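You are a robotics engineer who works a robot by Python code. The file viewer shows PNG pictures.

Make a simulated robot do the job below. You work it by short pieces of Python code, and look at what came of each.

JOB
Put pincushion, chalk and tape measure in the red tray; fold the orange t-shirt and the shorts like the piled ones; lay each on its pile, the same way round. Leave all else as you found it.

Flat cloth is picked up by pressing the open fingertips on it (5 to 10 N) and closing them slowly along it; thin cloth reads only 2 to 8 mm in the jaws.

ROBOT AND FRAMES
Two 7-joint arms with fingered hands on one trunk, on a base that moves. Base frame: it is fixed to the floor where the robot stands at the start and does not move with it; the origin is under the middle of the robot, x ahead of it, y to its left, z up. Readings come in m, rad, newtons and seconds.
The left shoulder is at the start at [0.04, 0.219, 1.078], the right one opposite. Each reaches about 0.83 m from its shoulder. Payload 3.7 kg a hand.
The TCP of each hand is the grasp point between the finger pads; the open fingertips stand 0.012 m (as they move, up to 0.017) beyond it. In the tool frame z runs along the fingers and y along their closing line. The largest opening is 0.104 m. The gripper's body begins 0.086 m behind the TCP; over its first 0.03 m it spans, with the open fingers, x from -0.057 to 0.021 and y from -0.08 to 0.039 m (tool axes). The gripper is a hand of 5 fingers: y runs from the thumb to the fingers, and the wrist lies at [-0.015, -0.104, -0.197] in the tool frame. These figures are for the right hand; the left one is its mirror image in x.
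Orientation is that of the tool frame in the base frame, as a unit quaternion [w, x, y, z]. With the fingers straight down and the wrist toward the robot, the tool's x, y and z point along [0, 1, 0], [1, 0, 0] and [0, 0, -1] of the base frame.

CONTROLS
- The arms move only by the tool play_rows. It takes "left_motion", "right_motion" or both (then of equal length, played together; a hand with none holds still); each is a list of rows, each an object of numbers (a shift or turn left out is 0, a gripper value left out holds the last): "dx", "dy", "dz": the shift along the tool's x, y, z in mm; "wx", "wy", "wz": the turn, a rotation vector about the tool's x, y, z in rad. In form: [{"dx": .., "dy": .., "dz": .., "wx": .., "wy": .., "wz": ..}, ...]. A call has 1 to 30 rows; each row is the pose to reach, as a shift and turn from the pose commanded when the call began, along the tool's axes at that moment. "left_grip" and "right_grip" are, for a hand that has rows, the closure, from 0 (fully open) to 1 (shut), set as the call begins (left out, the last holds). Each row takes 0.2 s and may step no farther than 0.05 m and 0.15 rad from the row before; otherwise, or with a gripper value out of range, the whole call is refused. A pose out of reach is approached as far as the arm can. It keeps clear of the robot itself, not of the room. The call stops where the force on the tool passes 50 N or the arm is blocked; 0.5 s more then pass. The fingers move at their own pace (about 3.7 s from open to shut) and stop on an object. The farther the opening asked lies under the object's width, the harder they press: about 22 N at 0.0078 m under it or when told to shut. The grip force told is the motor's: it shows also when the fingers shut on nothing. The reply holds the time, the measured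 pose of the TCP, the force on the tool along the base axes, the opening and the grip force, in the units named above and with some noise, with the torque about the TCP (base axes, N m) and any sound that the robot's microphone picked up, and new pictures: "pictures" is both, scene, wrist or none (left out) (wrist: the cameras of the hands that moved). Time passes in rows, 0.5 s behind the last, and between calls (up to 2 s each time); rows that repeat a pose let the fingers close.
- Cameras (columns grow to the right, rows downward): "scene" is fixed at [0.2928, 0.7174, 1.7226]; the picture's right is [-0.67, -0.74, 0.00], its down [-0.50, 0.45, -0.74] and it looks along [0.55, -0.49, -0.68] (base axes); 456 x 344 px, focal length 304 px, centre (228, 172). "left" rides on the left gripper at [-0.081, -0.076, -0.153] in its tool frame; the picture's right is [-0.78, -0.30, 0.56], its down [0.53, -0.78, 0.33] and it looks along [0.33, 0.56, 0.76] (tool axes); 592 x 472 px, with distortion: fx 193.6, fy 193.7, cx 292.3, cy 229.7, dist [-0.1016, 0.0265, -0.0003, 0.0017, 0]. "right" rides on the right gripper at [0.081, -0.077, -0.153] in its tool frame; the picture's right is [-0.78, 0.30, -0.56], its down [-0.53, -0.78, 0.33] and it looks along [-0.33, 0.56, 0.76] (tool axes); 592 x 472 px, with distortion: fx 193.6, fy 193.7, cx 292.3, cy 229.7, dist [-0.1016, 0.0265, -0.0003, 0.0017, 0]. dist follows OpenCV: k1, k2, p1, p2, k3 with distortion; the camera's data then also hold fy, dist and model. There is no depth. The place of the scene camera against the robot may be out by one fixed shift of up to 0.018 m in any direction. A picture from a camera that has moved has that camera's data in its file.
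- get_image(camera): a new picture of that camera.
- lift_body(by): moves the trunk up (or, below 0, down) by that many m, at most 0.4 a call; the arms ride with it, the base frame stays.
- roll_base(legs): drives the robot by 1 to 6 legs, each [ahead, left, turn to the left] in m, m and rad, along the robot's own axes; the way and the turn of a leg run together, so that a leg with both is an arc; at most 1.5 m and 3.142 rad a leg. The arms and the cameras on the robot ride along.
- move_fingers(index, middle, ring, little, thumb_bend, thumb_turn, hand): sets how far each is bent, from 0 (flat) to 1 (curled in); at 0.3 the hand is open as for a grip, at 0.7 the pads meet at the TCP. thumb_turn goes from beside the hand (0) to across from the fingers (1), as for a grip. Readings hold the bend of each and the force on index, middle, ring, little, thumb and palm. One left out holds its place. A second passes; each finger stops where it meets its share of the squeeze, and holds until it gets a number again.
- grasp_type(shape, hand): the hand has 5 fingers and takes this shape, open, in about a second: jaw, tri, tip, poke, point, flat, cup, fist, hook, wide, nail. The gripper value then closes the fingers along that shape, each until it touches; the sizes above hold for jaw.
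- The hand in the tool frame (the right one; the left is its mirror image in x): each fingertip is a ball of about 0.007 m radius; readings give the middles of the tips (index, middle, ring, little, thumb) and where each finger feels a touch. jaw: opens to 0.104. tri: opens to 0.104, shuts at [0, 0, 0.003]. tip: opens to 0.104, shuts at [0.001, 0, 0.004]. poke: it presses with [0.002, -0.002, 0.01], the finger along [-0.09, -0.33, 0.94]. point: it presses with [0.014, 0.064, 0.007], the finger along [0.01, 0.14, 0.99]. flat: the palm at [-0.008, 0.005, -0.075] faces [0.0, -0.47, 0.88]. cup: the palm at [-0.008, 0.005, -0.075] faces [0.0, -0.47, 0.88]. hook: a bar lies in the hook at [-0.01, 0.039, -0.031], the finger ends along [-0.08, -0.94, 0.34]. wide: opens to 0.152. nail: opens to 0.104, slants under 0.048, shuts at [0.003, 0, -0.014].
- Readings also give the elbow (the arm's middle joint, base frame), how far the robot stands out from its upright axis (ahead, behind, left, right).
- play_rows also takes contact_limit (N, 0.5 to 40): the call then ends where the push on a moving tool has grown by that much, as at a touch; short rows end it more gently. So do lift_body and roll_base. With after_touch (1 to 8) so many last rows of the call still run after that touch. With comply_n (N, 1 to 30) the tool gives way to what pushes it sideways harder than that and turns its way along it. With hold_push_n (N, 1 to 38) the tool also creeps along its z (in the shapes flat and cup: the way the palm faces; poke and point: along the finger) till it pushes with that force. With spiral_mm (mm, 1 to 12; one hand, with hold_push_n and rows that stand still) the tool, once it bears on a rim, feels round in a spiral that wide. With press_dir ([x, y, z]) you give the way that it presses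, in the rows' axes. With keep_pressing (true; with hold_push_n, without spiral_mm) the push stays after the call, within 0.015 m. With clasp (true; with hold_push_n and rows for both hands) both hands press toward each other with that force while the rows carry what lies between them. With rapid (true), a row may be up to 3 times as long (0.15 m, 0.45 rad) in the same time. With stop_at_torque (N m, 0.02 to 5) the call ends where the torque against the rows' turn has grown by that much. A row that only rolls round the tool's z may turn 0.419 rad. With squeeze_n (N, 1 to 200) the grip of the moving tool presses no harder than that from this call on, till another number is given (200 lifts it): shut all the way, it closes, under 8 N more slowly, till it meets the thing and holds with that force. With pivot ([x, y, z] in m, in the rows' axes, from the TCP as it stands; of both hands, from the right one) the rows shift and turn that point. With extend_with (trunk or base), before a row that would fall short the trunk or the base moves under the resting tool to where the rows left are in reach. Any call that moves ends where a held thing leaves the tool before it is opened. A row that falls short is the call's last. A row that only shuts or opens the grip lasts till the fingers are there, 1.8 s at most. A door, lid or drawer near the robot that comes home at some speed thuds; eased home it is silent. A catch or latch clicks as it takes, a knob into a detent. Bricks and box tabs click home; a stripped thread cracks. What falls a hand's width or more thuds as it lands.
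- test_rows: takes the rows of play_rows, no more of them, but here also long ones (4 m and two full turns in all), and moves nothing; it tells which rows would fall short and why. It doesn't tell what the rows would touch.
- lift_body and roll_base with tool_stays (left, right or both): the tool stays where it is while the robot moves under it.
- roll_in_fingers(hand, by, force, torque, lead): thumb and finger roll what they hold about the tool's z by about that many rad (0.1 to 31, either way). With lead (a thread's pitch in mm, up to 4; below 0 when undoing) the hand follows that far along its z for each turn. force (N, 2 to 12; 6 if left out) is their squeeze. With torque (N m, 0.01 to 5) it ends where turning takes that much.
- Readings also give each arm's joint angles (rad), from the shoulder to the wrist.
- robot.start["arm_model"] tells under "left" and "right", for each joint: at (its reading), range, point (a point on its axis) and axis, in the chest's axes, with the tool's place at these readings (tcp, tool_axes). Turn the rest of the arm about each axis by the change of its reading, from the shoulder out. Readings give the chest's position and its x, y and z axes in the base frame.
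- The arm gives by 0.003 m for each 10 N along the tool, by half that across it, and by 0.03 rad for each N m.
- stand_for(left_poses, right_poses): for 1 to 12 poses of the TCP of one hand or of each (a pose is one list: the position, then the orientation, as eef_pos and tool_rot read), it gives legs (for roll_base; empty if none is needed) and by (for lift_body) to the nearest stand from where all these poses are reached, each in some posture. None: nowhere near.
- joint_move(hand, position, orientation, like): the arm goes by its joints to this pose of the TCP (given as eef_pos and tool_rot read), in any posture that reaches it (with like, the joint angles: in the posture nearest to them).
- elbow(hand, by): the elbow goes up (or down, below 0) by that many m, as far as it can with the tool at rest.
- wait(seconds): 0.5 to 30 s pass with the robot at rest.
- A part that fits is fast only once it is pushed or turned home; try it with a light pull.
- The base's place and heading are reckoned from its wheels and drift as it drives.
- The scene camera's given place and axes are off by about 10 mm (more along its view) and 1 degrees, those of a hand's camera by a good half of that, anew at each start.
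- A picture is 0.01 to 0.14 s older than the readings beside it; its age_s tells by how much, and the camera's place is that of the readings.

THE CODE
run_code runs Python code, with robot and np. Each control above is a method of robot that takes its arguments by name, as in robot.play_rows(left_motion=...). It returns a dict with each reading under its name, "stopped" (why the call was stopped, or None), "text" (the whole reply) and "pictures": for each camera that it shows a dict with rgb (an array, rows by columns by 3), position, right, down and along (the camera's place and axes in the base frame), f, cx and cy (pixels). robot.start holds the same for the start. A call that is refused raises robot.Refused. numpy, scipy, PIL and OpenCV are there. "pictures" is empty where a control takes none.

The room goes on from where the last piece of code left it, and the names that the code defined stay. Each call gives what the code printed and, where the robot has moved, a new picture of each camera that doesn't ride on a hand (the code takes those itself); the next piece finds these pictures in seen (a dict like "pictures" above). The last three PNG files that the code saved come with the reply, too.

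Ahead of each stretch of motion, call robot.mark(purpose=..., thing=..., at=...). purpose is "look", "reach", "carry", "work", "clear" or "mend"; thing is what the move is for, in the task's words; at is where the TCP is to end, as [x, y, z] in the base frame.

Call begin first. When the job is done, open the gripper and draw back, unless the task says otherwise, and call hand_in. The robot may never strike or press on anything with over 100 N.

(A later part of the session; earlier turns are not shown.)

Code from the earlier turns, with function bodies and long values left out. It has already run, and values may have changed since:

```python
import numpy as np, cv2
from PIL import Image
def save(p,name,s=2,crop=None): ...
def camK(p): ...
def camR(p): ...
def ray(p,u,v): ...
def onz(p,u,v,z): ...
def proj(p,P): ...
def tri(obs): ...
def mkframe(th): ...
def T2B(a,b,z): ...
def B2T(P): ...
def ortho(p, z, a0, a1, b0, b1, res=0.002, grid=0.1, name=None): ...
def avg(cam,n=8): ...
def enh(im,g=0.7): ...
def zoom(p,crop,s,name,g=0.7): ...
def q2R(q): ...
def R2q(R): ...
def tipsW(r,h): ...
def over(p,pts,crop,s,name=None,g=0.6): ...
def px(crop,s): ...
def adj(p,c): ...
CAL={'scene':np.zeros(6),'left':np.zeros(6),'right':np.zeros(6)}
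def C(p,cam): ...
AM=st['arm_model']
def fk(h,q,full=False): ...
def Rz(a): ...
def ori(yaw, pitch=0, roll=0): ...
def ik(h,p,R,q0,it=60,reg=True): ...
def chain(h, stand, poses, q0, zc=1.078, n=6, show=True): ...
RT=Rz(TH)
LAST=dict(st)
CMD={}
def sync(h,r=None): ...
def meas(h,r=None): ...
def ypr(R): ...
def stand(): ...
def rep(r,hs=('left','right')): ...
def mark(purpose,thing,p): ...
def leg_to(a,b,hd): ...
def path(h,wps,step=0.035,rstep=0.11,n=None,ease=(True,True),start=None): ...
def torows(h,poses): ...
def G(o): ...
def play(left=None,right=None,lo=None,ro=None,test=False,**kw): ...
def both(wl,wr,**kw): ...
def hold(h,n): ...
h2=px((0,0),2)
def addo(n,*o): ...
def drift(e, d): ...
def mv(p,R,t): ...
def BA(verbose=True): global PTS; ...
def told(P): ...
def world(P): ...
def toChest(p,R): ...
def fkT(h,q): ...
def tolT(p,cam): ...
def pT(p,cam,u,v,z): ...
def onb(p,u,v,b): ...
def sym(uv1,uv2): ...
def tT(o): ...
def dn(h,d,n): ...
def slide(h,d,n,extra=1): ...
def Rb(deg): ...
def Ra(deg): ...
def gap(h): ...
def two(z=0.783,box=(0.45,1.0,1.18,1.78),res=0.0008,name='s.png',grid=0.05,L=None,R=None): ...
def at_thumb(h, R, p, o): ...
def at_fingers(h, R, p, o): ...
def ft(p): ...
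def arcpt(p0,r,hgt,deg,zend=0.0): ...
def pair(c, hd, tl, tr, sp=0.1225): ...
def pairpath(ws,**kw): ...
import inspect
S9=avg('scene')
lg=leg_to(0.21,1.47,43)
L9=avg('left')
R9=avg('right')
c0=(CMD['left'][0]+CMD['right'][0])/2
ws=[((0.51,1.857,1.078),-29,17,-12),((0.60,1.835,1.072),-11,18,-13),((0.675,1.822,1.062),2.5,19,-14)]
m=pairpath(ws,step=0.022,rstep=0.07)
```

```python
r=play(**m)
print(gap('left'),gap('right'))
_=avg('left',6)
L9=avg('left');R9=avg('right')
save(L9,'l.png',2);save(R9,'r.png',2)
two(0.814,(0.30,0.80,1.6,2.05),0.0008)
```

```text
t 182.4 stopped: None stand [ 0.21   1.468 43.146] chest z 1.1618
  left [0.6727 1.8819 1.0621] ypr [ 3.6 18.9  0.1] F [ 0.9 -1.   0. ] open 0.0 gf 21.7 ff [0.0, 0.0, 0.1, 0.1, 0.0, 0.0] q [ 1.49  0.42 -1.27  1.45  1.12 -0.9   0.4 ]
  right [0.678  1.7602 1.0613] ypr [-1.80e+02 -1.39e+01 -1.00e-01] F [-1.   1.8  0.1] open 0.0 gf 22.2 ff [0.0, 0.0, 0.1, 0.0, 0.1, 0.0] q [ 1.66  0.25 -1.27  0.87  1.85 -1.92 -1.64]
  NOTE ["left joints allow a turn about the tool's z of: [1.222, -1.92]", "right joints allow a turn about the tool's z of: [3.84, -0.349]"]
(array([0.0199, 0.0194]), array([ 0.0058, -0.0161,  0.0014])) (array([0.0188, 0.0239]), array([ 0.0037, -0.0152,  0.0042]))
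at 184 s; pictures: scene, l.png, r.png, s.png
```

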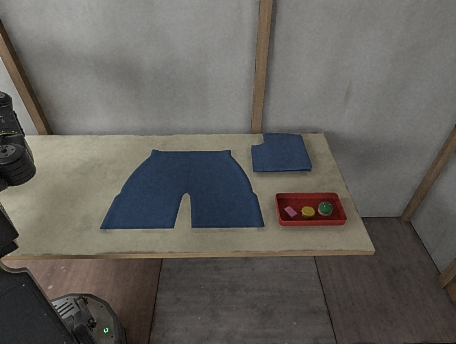

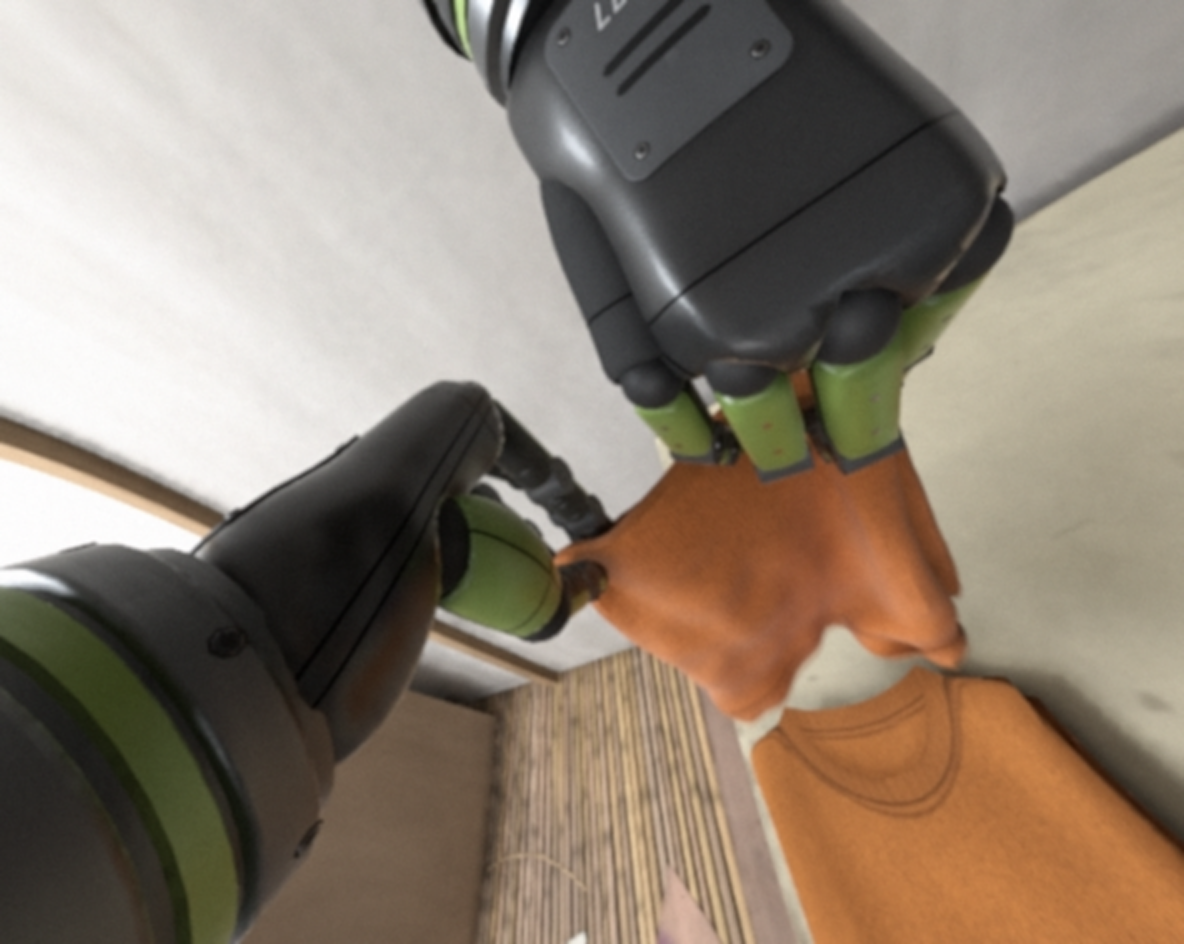

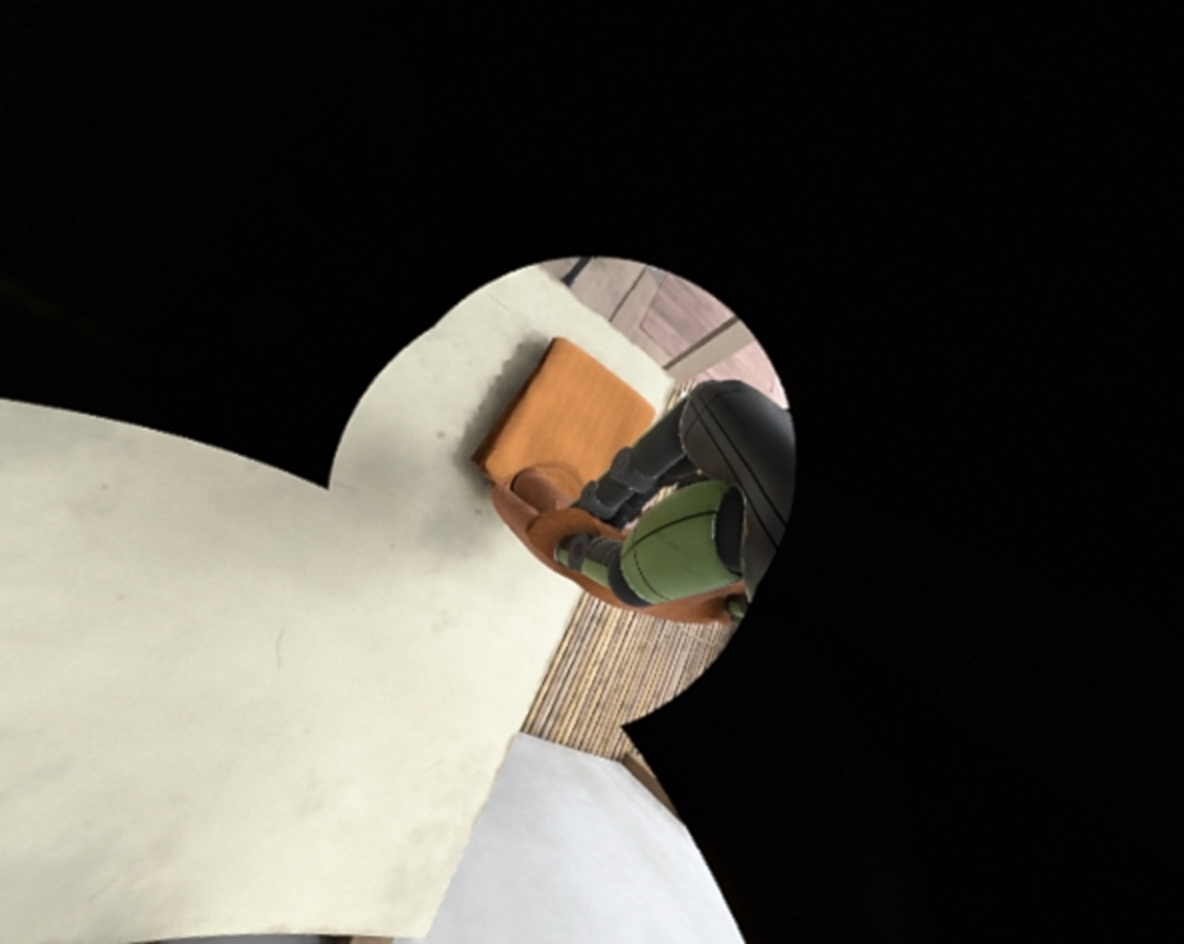

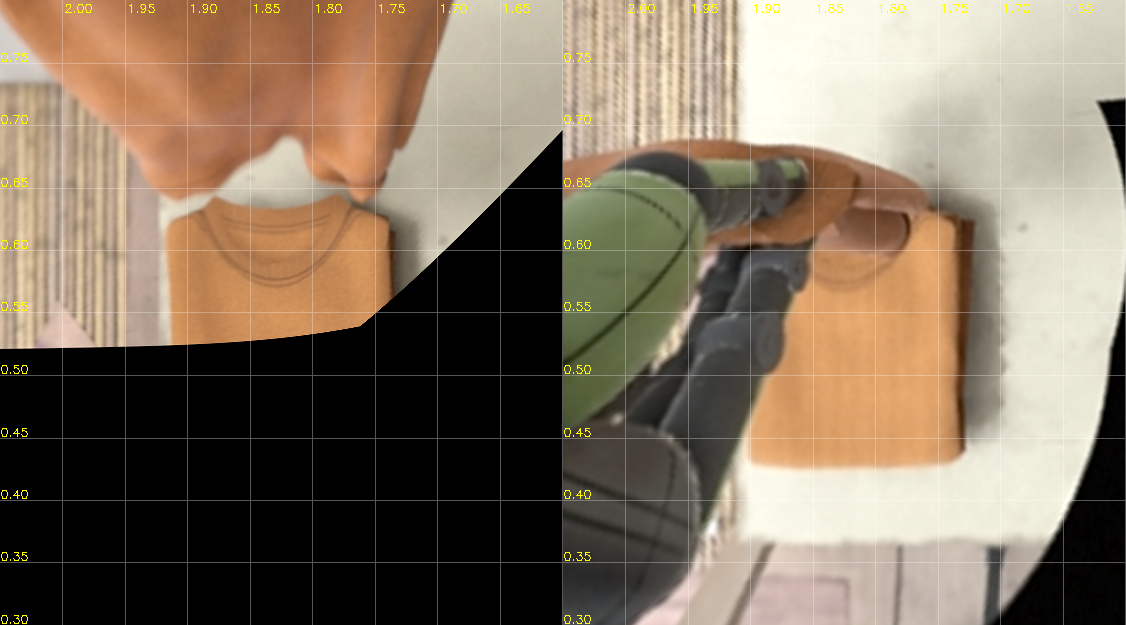

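```python
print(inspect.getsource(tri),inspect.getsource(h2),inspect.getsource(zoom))
L9=avg('left',10);R9=avg('right',10)
zoom(L9,(330,240,510,380),6,'zl.png');zoom(R9,(220,200,340,320),8,'zr.png')
```

```text
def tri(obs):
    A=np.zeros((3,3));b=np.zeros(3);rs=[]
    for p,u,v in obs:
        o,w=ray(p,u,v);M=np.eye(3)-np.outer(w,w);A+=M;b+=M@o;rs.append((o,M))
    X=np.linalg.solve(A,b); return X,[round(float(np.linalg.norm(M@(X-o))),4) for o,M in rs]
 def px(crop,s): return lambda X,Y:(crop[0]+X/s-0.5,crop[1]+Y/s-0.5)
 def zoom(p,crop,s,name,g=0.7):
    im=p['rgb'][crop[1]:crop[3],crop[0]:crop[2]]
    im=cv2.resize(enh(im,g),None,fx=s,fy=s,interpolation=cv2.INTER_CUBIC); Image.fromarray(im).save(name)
at 184 s; pictures: zl.png, zr.png
```

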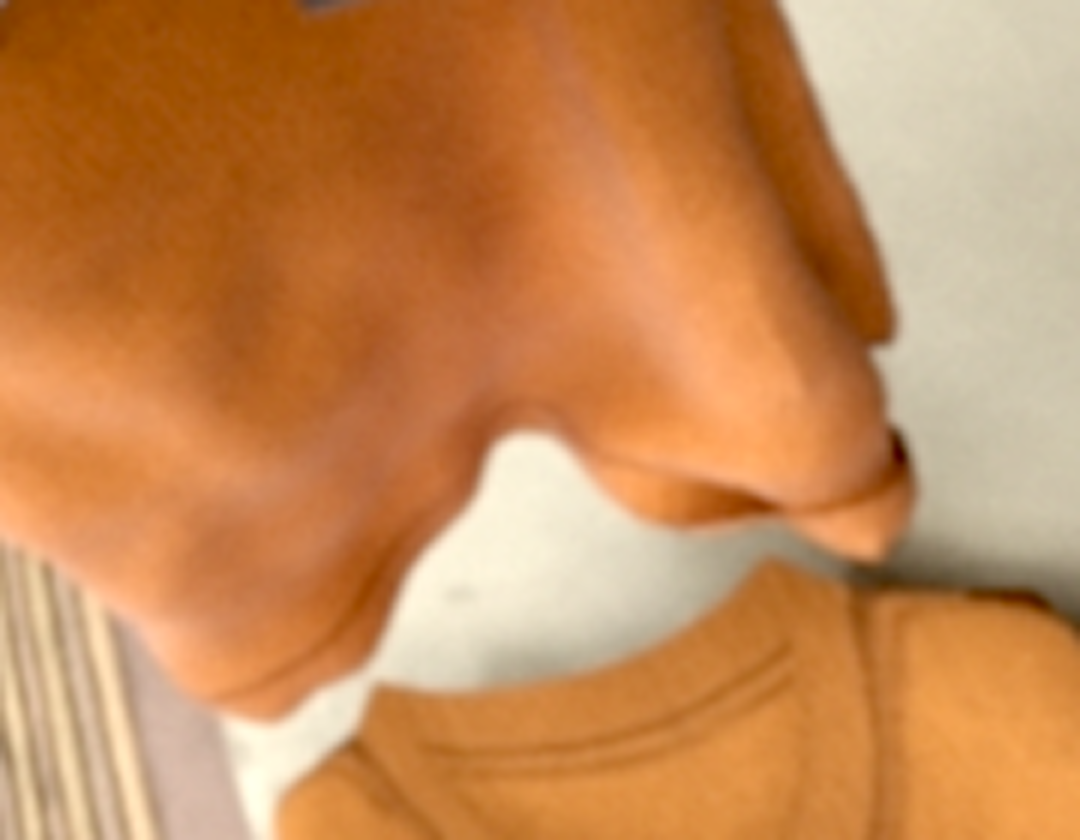

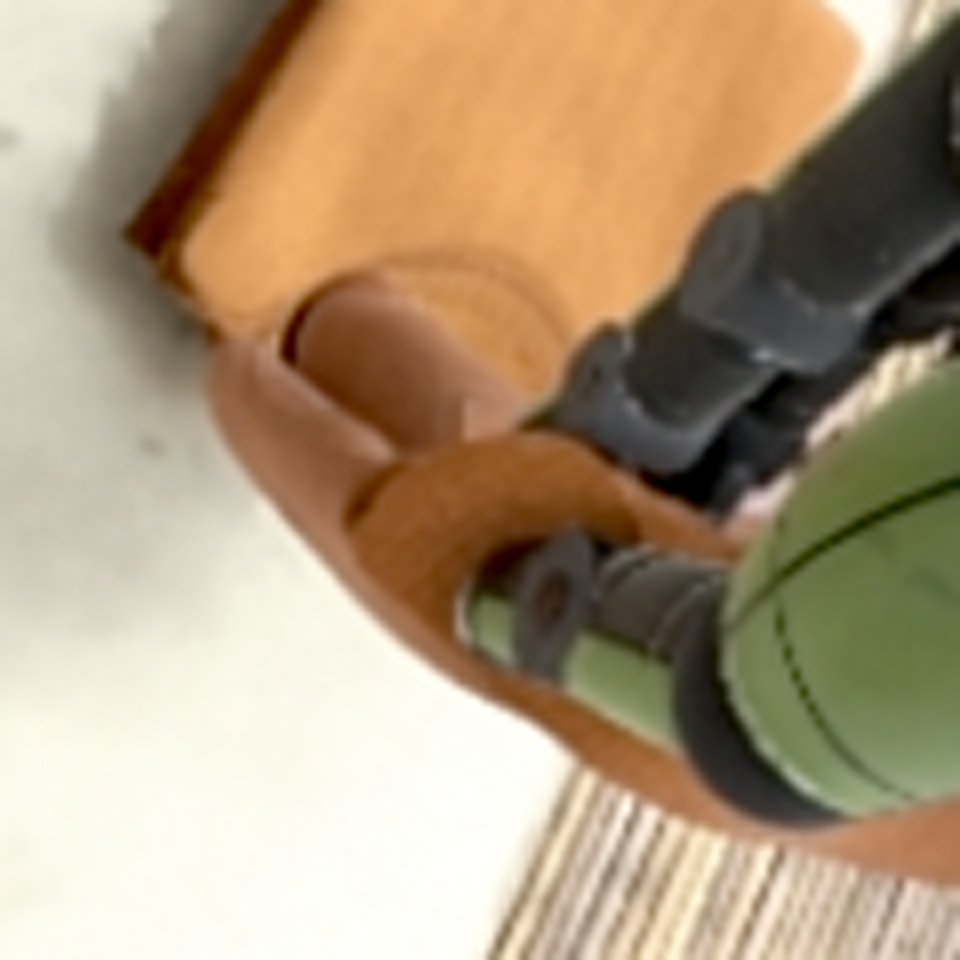

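```python
fl=px((330,240,510,380),6);fr=px((220,200,340,320),8)
for (l,r_) in [((897,440),(285,355)),((890,340),(215,350)),((875,560),(380,265))]:
    X,e=tri([(C(L9,'left'),*fl(*l)),(C(R9,'right'),*fr(*r_))]);print(B2T(X).round(3),e)
for z in (0.85,0.87,0.89):
    print(z,[pT(L9,'left',*fl(*q),z).round(3)[:2] for q in [(260,720),(150,640),(875,560),(890,340),(530,430)]])
for (l,r_) in [((1040,600),(180,270))]:
    X,e=tri([(C(L9,'left'),*fl(*l)),(C(R9,'right'),*fr(*r_))]);print(B2T(X).round(3),e)
```

```text
[0.642 1.756 0.889] [0.0026, 0.0026]
[0.654 1.744 0.896] [0.002, 0.002]
[0.619 1.768 0.899] [0.0035, 0.0035]
0.85 [array([0.634, 1.901]), array([0.659, 1.924]), array([0.632, 1.766]), array([0.67 , 1.737]), array([0.678, 1.814])]
0.87 [array([0.63 , 1.895]), array([0.653, 1.916]), array([0.627, 1.768]), array([0.664, 1.741]), array([0.671, 1.813])]
0.89 [array([0.625, 1.889]), array([0.647, 1.909]), array([0.623, 1.77 ]), array([0.657, 1.745]), array([0.664, 1.812])]
[0.624 1.74  0.816] [0.0012, 0.0012]
at 184 s; pictures: none, as the robot has not moved
```

```python
ws=[((0.680,1.822,1.025),2.5,19,-14),((0.655,1.821,0.995),2.5,21,-16),((0.60,1.820,0.965),2.5,26,-19),((0.53,1.819,0.918),2.5,31,-23),((0.475,1.818,0.872),2.5,34,-26),((0.448,1.818,0.850),2.5,35,-28)]
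m=pairpath(ws,step=0.017,rstep=0.07)
print(len(m['left']))
r=play(**m,test=True)
for h in ('left','right'):
    q=chain(h,stand(),m[h][::3]+[m[h][-1]],LAST[h+'_joint angles'],zc=1.16)
```

```text
22
TEST every row is in reach
left fingertips at the last pose, as now bent (base frame): [[1.586, 1.093, 0.848], [1.597, 1.1, 0.847], [1.605, 1.12, 0.85], [1.61, 1.136, 0.861], [1.583, 1.111, 0.839]]
right fingertips at the last pose, as now bent (base frame): [[1.506, 1.0, 0.844], [1.517, 1.012, 0.845], [1.528, 1.025, 0.848], [1.534, 1.041, 0.86], [1.519, 0.991, 0.853]]
l [0.674 1.883 1.056] err 0.000 q [ 1.48  0.41 -1.27  1.44  1.12 -0.89  0.39] marg 0.81 elbow [0.23 1.94 1.14]
l [0.672 1.883 1.012] err 0.000 q [ 1.4   0.43 -1.3   1.47  1.04 -0.82  0.42] marg 0.84 elbow [0.22 1.94 1.11]
l [0.633 1.882 0.983] err 0.000 q [ 1.29  0.58 -1.3   1.67  0.89 -0.75  0.53] marg 0.84 elbow [0.18 1.95 1.09]
l [0.59  1.881 0.96 ] err 0.000 q [ 1.16  0.72 -1.27  1.85  0.73 -0.67  0.62] marg 0.66 elbow [0.12 1.96 1.06]
l [0.549 1.881 0.934] err 0.000 q [ 1.01  0.85 -1.23  1.97  0.57 -0.58  0.69] marg 0.54 elbow [0.07 1.95 1.05]
l [0.51  1.88  0.904] err 0.000 q [ 0.82  0.95 -1.16  2.04  0.4  -0.47  0.76] marg 0.47 elbow [0.03 1.94 1.03]
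l [0.473 1.879 0.872] err 0.000 q [ 0.59  1.03 -1.06  2.07  0.22 -0.34  0.83] marg 0.44 elbow [-0.01  1.92  1.02]
l [0.445 1.879 0.85 ] err 0.000 q [ 0.4   1.06 -0.94  2.07  0.09 -0.24  0.88] marg 0.44 elbow [-0.04  1.9   1.01]
l [0.445 1.879 0.85 ] err 0.000 q [ 0.4   1.06 -0.94  2.07  0.09 -0.24  0.88] marg 0.44 elbow [-0.04  1.9   1.01]
r [0.679 1.761 1.056] err 0.000 q [ 1.65  0.24 -1.27  0.86  1.84 -1.92 -1.65] marg 0.08 elbow [0.65 1.51 1.19]
r [0.677 1.761 1.012] err 0.000 q [ 1.56  0.27 -1.26  0.94  1.78 -1.86 -1.64] marg 0.15 elbow [0.66 1.5  1.16]
r [0.638 1.759 0.983] err 0.000 q [ 1.48  0.31 -1.26  1.18  1.74 -1.78 -1.48] marg 0.22 elbow [0.67 1.49 1.14]
r [0.595 1.759 0.96 ] err 0.000 q [ 1.43  0.3  -1.28  1.36  1.69 -1.72 -1.32] marg 0.29 elbow [0.66 1.49 1.12]
r [0.554 1.758 0.934] err 0.000 q [ 1.38  0.28 -1.32  1.48  1.62 -1.66 -1.19] marg 0.35 elbow [0.66 1.49 1.11]
r [0.515 1.757 0.904] err 0.000 q [ 1.34  0.23 -1.37  1.56  1.54 -1.6  -1.08] marg 0.40 elbow [0.65 1.51 1.09]
r [0.478 1.757 0.872] err 0.000 q [ 1.29  0.17 -1.44  1.61  1.46 -1.55 -0.97] marg 0.45 elbow [0.63 1.52 1.07]
r [0.451 1.757 0.85 ] err 0.000 q [ 1.26  0.11 -1.49  1.62  1.39 -1.53 -0.9 ] marg 0.48 elbow [0.62 1.53 1.06]
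r [0.451 1.757 0.85 ] err 0.000 q [ 1.26  0.11 -1.49  1.62  1.39 -1.53 -0.9 ] marg 0.48 elbow [0.62 1.53 1.06]
at 184 s; pictures: scene
```

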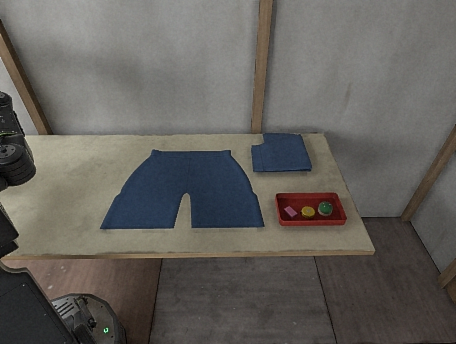

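```python
r=play(**m)
print(gap('left'),gap('right'))
L9=avg('left');R9=avg('right')
save(L9,'l.png',2);save(R9,'r.png',2)
two(0.832,(0.30,0.80,1.6,2.05),0.0008)
```

```text
t 188.5 stopped: None stand [ 0.21   1.468 43.089] chest z 1.1599
  left [0.4458 1.8788 0.8515] ypr [ 3.6 35.1 -0.2] F [ 2.1 -1.   2.5] open 0.0 gf 22.3 ff [0.0, 0.0, 0.0, 0.0, 0.0, 0.0] q [ 0.39  1.06 -0.92  2.07  0.11 -0.25  0.86]
  right [0.4505 1.7573 0.85  ] ypr [-179.7  -27.7    0.2] F [-1.1  2.1  1.3] open 0.0 gf 22.0 ff [0.0, 0.0, 0.1, 0.0, 0.1, 0.1] q [ 1.31  0.11 -1.56  1.61  1.44 -1.47 -0.9 ]
  NOTE ["left joints allow a turn about the tool's z of: [3.316, -1.92]", "right joints allow a turn about the tool's z of: [2.094, -1.571]"]
(array([0.0199, 0.0204]), array([ 0.0058, -0.0161,  0.0014])) (array([0.0188, 0.022 ]), array([ 0.0037, -0.0152,  0.0042]))
at 189 s; pictures: scene, l.png, r.png, s.png
```

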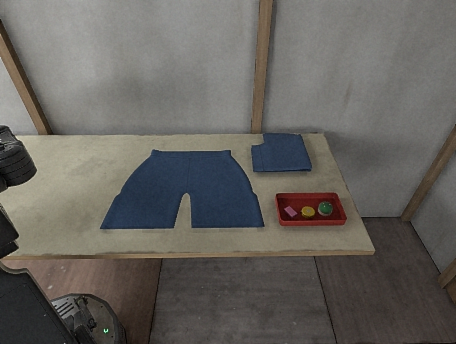

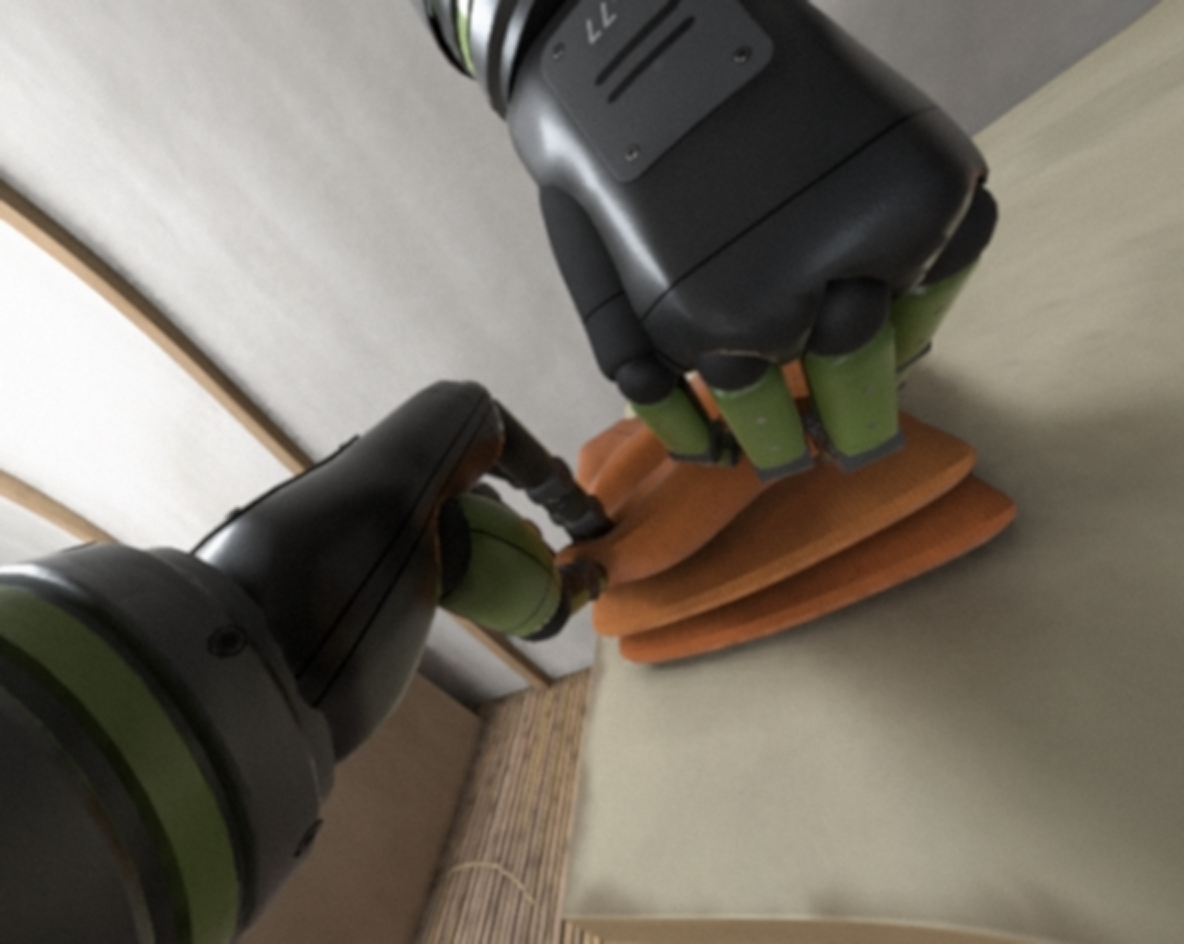

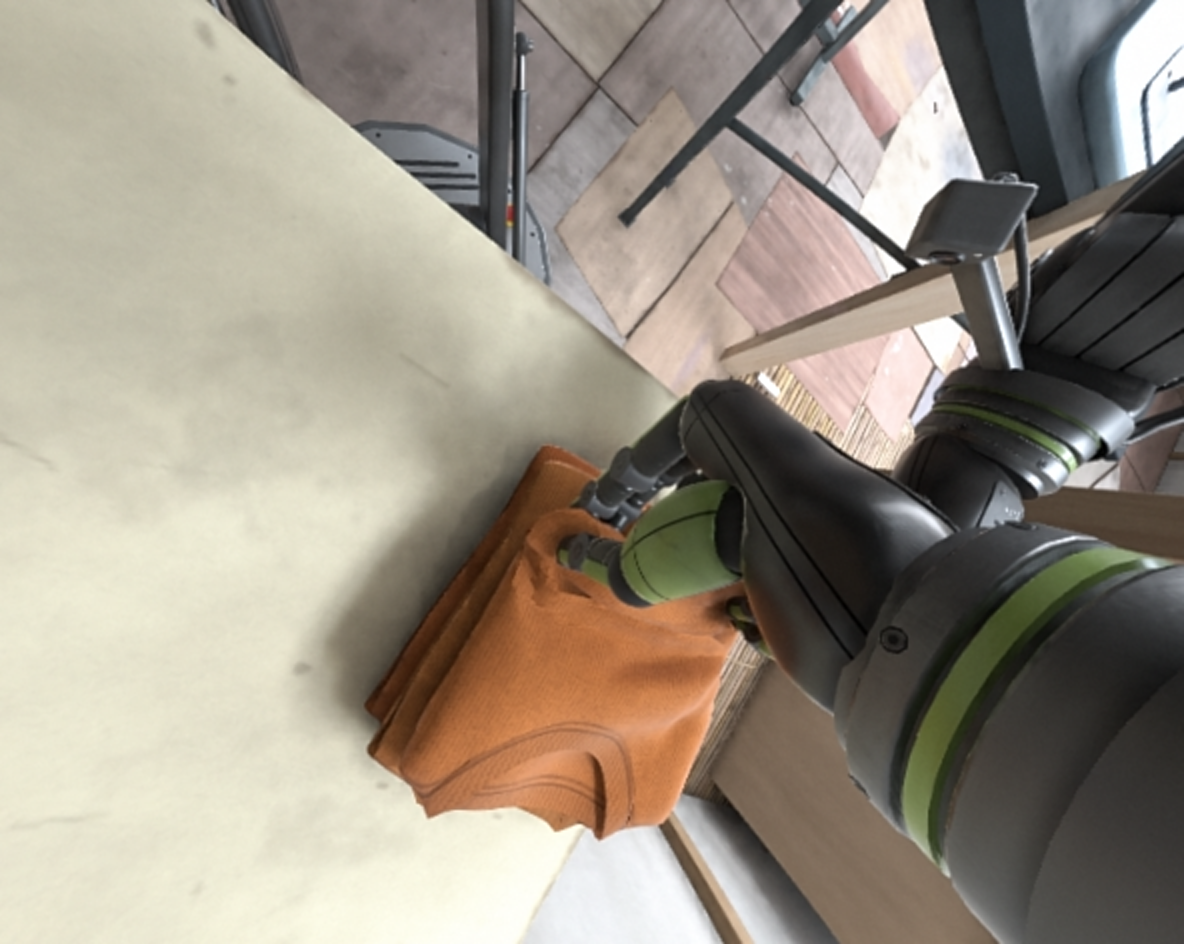

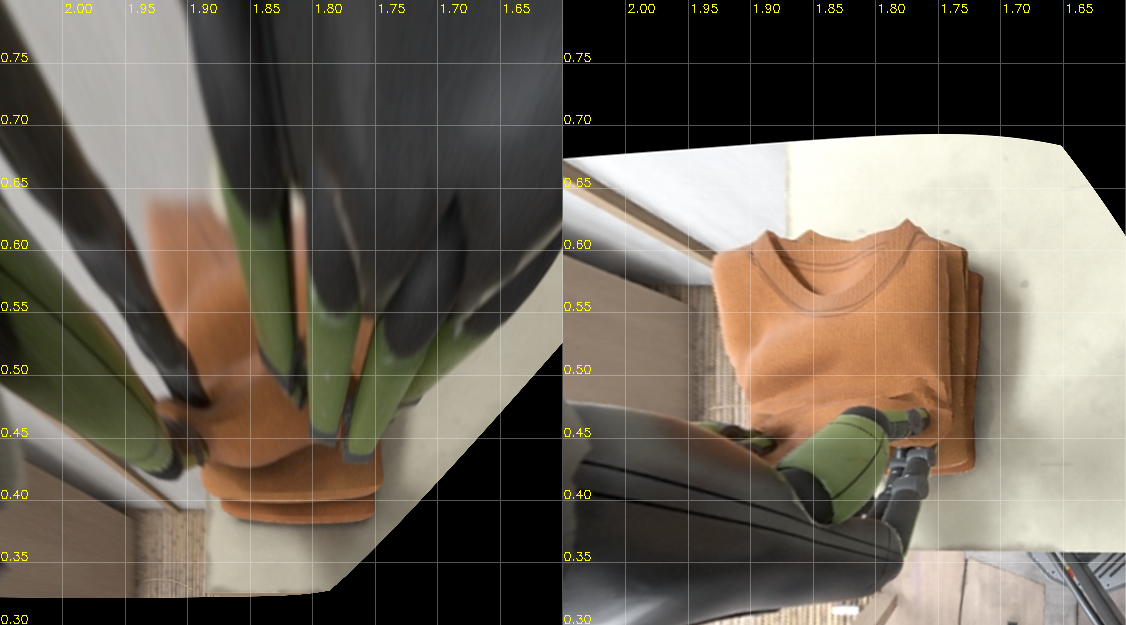

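```python
mark('clear','orange t-shirt',(0.40,1.82,0.96))
ws=[((0.441,1.818,0.851),2.5,35,-28)]
m=dict(left=path('left',[pair(*ws[0])[0]],n=4,ease=(False,False)),right=path('right',[pair(*ws[0])[1]],n=4,ease=(False,False)))
r=play(**m,lo=0.028,ro=0.028)
print(gap('left'),gap('right'))
ws=[((0.425,1.818,0.868),2.5,34,-27),((0.412,1.818,0.90),2.5,28,-23),((0.41,1.815,0.955),2.5,15,-15)]
m=pairpath(ws,step=0.02,rstep=0.07)
r=play(**m,lo=0.034,ro=0.034)
L9=avg('left');R9=avg('right')
save(L9,'l.png',2);save(R9,'r.png',2)
two(0.830,(0.30,0.80,1.6,2.05),0.0008)
```

```text
t 190.0 stopped: None stand [ 0.21   1.468 43.146] chest z 1.1599
  left [0.438  1.8793 0.8511] ypr [ 3.6 34.9 -0.1] F [0.2 0.5 0.1] open 0.0292 gf 0.0 ff [0.0, 0.1, 0.0, 0.0, 0.1, 0.1] q [ 0.36  1.08 -0.91  2.09  0.1  -0.24  0.87]
  right [0.4433 1.7569 0.8514] ypr [-179.7  -27.7    0.2] F [-0.5  0.9  0.4] open 0.0304 gf 0.0 ff [0.0, 0.0, 0.0, 0.0, 0.0, 0.0] q [ 1.31  0.1  -1.56  1.62  1.44 -1.47 -0.88]
  NOTE ["left joints allow a turn about the tool's z of: [3.316, -1.92]", "right joints allow a turn about the tool's z of: [2.094, -1.571]"]
(array([0.0429, 0.045 ]), array([-0.0002, -0.0214,  0.0032])) (array([0.0442, 0.0465]), array([ 0.0003, -0.023 ,  0.0027]))
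t 192.0 stopped: None stand [ 0.21   1.468 43.146] chest z 1.1601
  left [0.4067 1.8756 0.9555] ypr [ 3.5 14.9  0.1] F [ 0.2  0.3 -0.2] open 0.034 gf 0.1 ff [0.1, 0.1, 0.0, 0.0, 0.1, 0.0] q [ 1.09  1.23 -1.19  2.31  1.01 -0.78  0.51]
  right [0.4123 1.7544 0.9557] ypr [-179.6  -14.9    0.3] F [-0.8  0.5  0.6] open 0.0348 gf 0.0 ff [0.0, 0.0, 0.0, 0.0, 0.1, 0.1] q [ 1.4   0.12 -1.34  1.66  1.72 -1.55 -0.86]
  NOTE ["left joints allow a turn about the tool's z of: [3.142, -1.745]", "right joints allow a turn about the tool's z of: [3.316, -1.571]"]
at 192 s; pictures: scene, l.png, r.png, s.png
```

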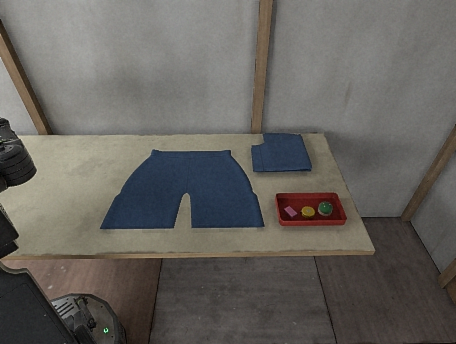

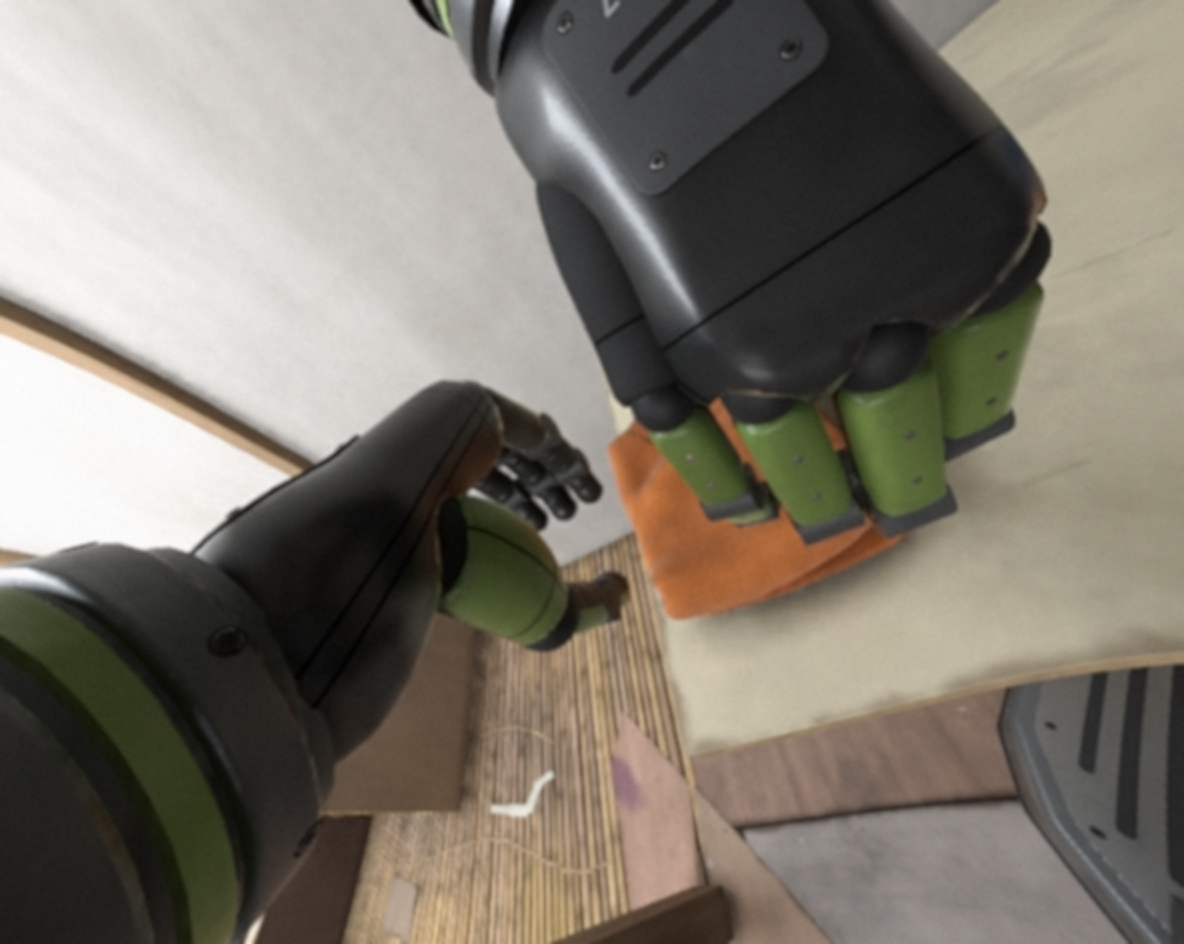

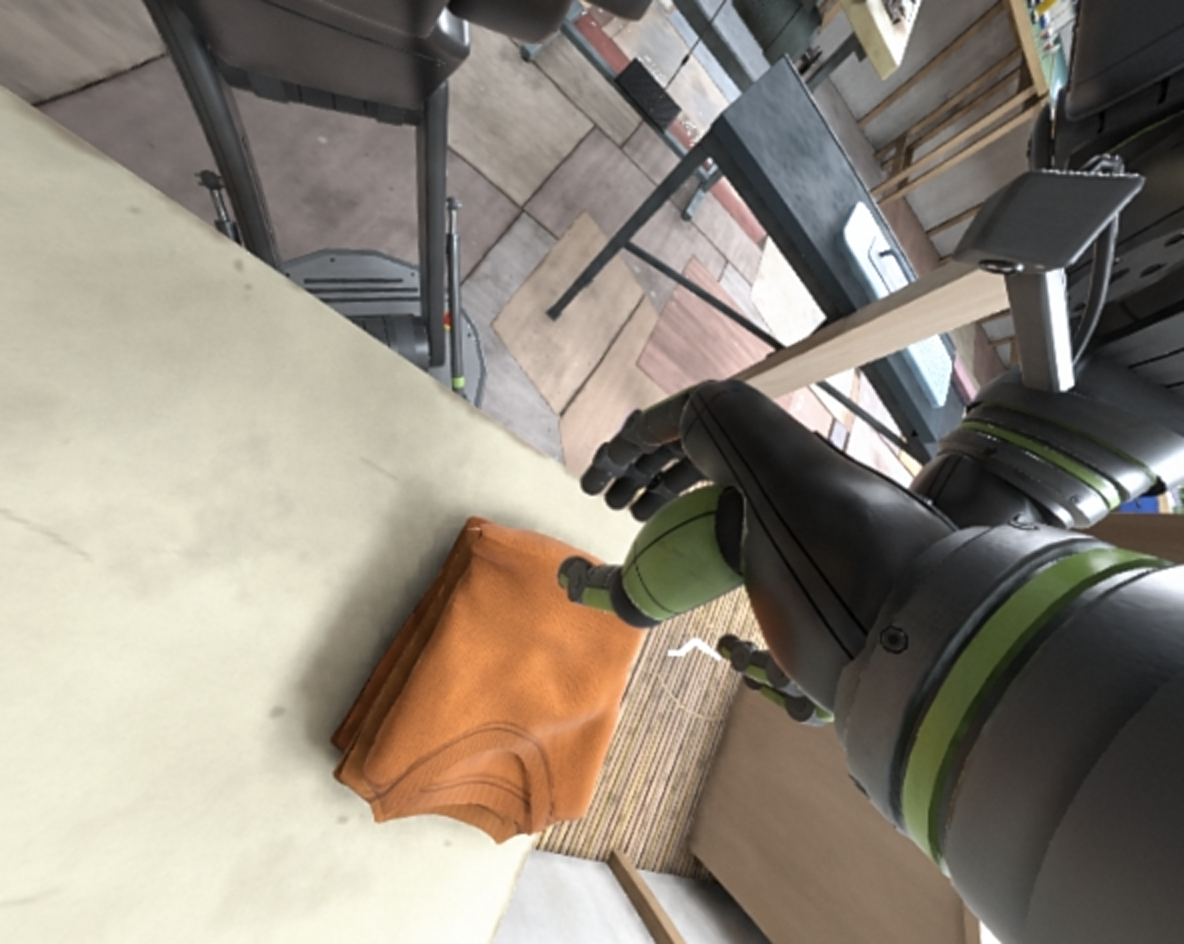

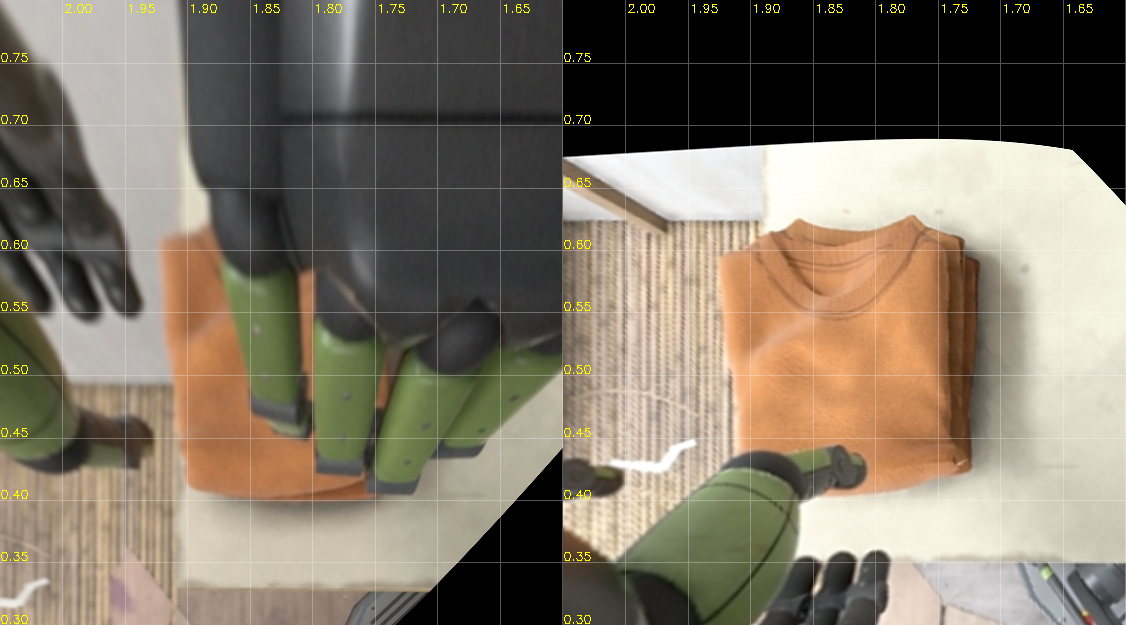

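```python
Rshirt=R9;Lshirt=L9
print(CAL.keys())
def planeview(p,o,ex,ey,x0,x1,y0,y1,res=0.002,grid=0.1):
    X=np.arange(x0,x1,res);Y=np.arange(y1,y0,-res);xx,yy=np.meshgrid(X,Y)
    P=(np.array(o)+xx[...,None]*np.array(ex)+yy[...,None]*np.array(ey))@RT.T
    uv=proj(p,P.reshape(-1,3)).reshape(xx.shape+(2,)).astype(np.float32)
    c=(P-np.array(p['position']))@camR(p).T
    bad=(c[...,2]<1e-3)|(np.hypot(c[...,0],c[...,1])>2.6*c[...,2]);uv[bad]=-10;uv=np.nan_to_num(uv,nan=-10)
    im=enh(cv2.remap(p['rgb'],uv[...,0],uv[...,1],cv2.INTER_CUBIC),0.7).copy()
    ov=im.copy()
    for x in np.arange(np.ceil(x0/grid)*grid,x1,grid):
        u=int((x-x0)/res);cv2.line(ov,(u,0),(u,im.shape[0]),(255,255,255),1)
    for y in np.arange(np.ceil(y0/grid)*grid,y1,grid):
        v=int((y1-y)/res);cv2.line(ov,(0,v),(im.shape[1],v),(255,255,255),1)
    im=cv2.addWeighted(im,.7,ov,.3,0)
    for x in np.arange(np.ceil(x0/grid)*grid,x1,grid): cv2.putText(im,'%.1f'%x,(int((x-x0)/res)+2,12),0,.4,(255,255,0),1)
    for y in np.arange(np.ceil(y0/grid)*grid,y1,grid): cv2.putText(im,'%.1f'%y,(0,int((y1-y)/res)-2),0,.4,(255,255,0),1)
    return im
Sc=C(S9,'scene') if 'scene' in CAL else S9
im=planeview(Sc,(0.245,1.412-0.10,0),(1,0,0),(0,0,1),-0.5,0.5,0.1,1.35)
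Image.fromarray(im).save('s.png')
zoom(R9,(60,0,300,240),4,'zr.png')
print(LAST['stands out'] if 'stands out' in LAST else [ (k,v) for k,v in LAST.items() if 'stands' in k])
```

```text
dict_keys(['scene', 'left', 'right'])
[0.49, 0.35, 0.58, 0.3]
at 192 s; pictures: s.png, zr.png
```

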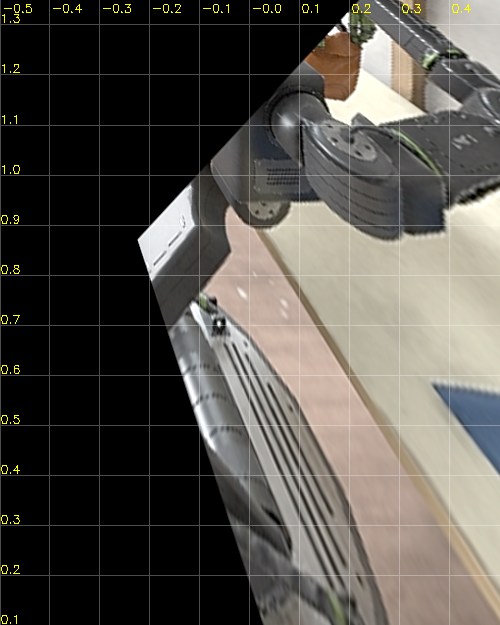

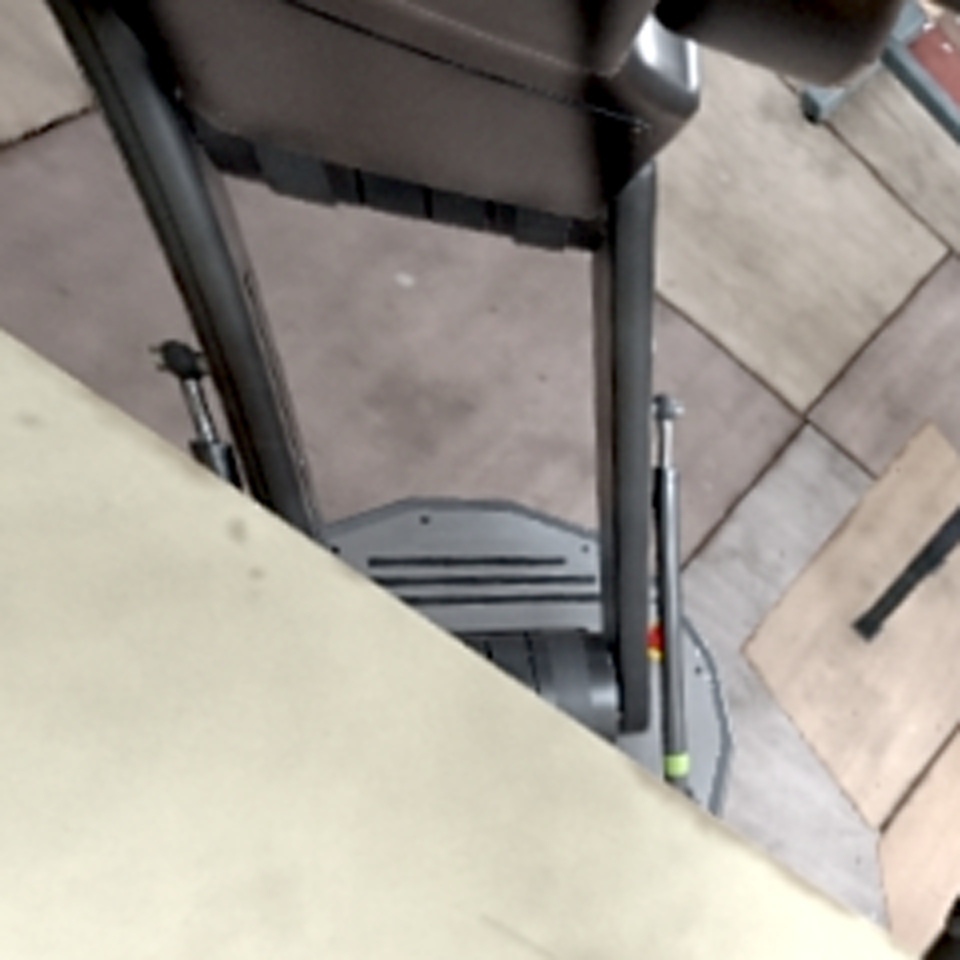

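```python
def toRob(X,st):  # base-frame point -> robot frame
    return Rz(-np.radians(st[2]))@(B2T(X)-np.array([st[0],st[1],0]))
def rayR(p,u,v,st):
    o,w=ray(p,u,v);return toRob(o,st),Rz(-np.radians(st[2]))@(RT.T@w)
def tri2(rs):
    A=np.zeros((3,3));b=np.zeros(3)
    for o,w in rs: M=np.eye(3)-np.outer(w,w);A+=M;b+=M@o
    X=np.linalg.solve(A,b);return X.round(3),[round(float(np.linalg.norm((np.eye(3)-np.outer(w,w))@(X-o))),4) for o,w in rs]
st=stand();fz=px((60,0,300,240),4);Mi=np.array([1,-1,1])
for l,r_ in [((665,408),(175,355)),((603,218),(188,108)),((598,248),(212,165))]:
    a=rayR(C(R9,'right'),*fz(*l),st);b=rayR(C(R9,'right'),*fz(*r_),st)
    print(tri2([a,(b[0]*Mi,b[1]*Mi)]))
for q in [(690,95),(650,160),(605,70),(650,125)]:
    o,w=rayR(C(R9,'right'),*fz(*q),st)
    print(q,[(o+w*(y-o[1])/w[1]).round(3) for y in (0.07,0.09,0.11)])
zoom(S9,(0,200,120,344),7,'zs.png')
```

```text
(array([-0.093,  0.137,  0.62 ]), [0.0015, 0.0015])
(array([-0.08 ,  0.079,  0.769]), [0.0008, 0.0008])
(array([-0.108,  0.085,  0.724]), [0.0001, 0.0001])
(690, 95) [array([0.051, 0.07 , 0.932]), array([-0.013,  0.09 ,  0.886]), array([-0.076,  0.11 ,  0.839])]
(650, 160) [array([0.02 , 0.07 , 0.884]), array([-0.052,  0.09 ,  0.826]), array([-0.123,  0.11 ,  0.768])]
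(605, 70) [array([-0.057,  0.07 ,  0.852]), array([-0.148,  0.09 ,  0.786]), array([-0.238,  0.11 ,  0.72 ])]
(650, 125) [array([0.014, 0.07 , 0.892]), array([-0.059,  0.09 ,  0.835]), array([-0.132,  0.11 ,  0.779])]
at 192 s; pictures: zs.png
```

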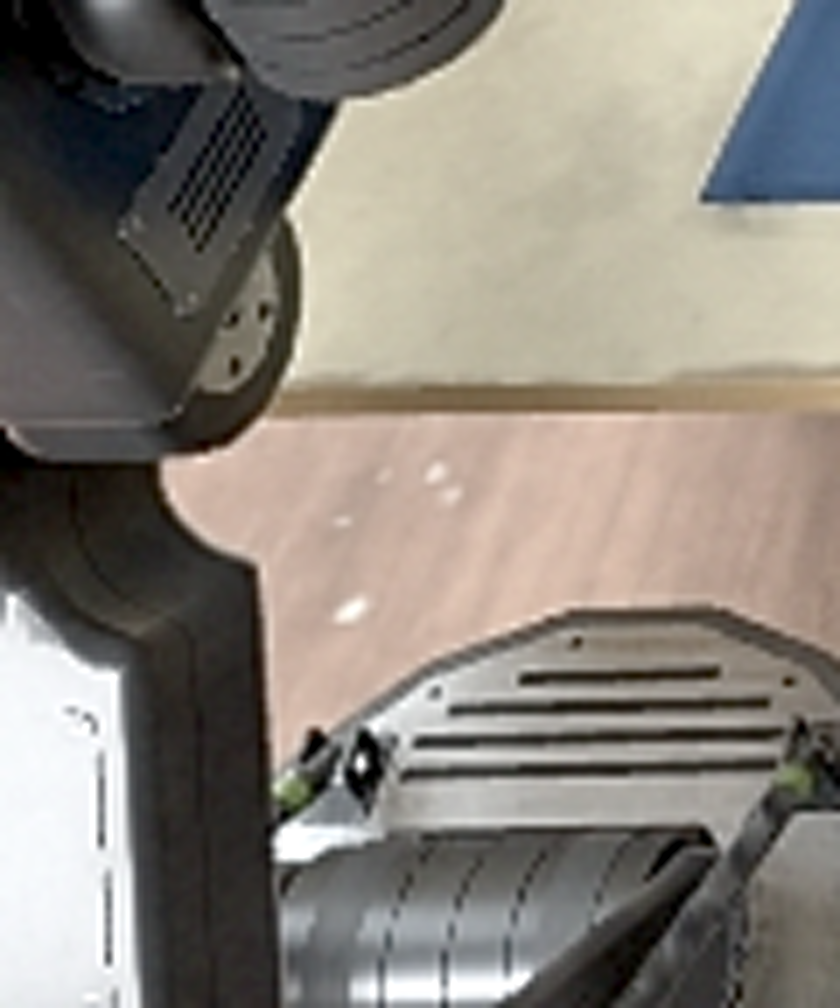

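```python
print(AM['left']['range'],AM['right']['range'])
SC1=avg('scene',16)
im=ortho(C(SC1,'scene'),0.783,0.33,1.15,0.15,1.30,res=0.001,grid=0.05);Image.fromarray(enh(im,0.7)).save('s.png')
```

```text
[[-1.15192, 2.96706], [-0.40143, 2.56563], [-2.56563, 2.56563], [0.03491, 2.51327], [-2.86234, 2.86234], [-2.00713, 2.00713], [-3.00197, 3.00197]] [[-1.15192, 2.96706], [-0.40143, 2.56563], [-2.56563, 2.56563], [0.03491, 2.51327], [-2.86234, 2.86234], [-2.00713, 2.00713], [-3.00197, 3.00197]]
at 192 s; pictures: s.png
```

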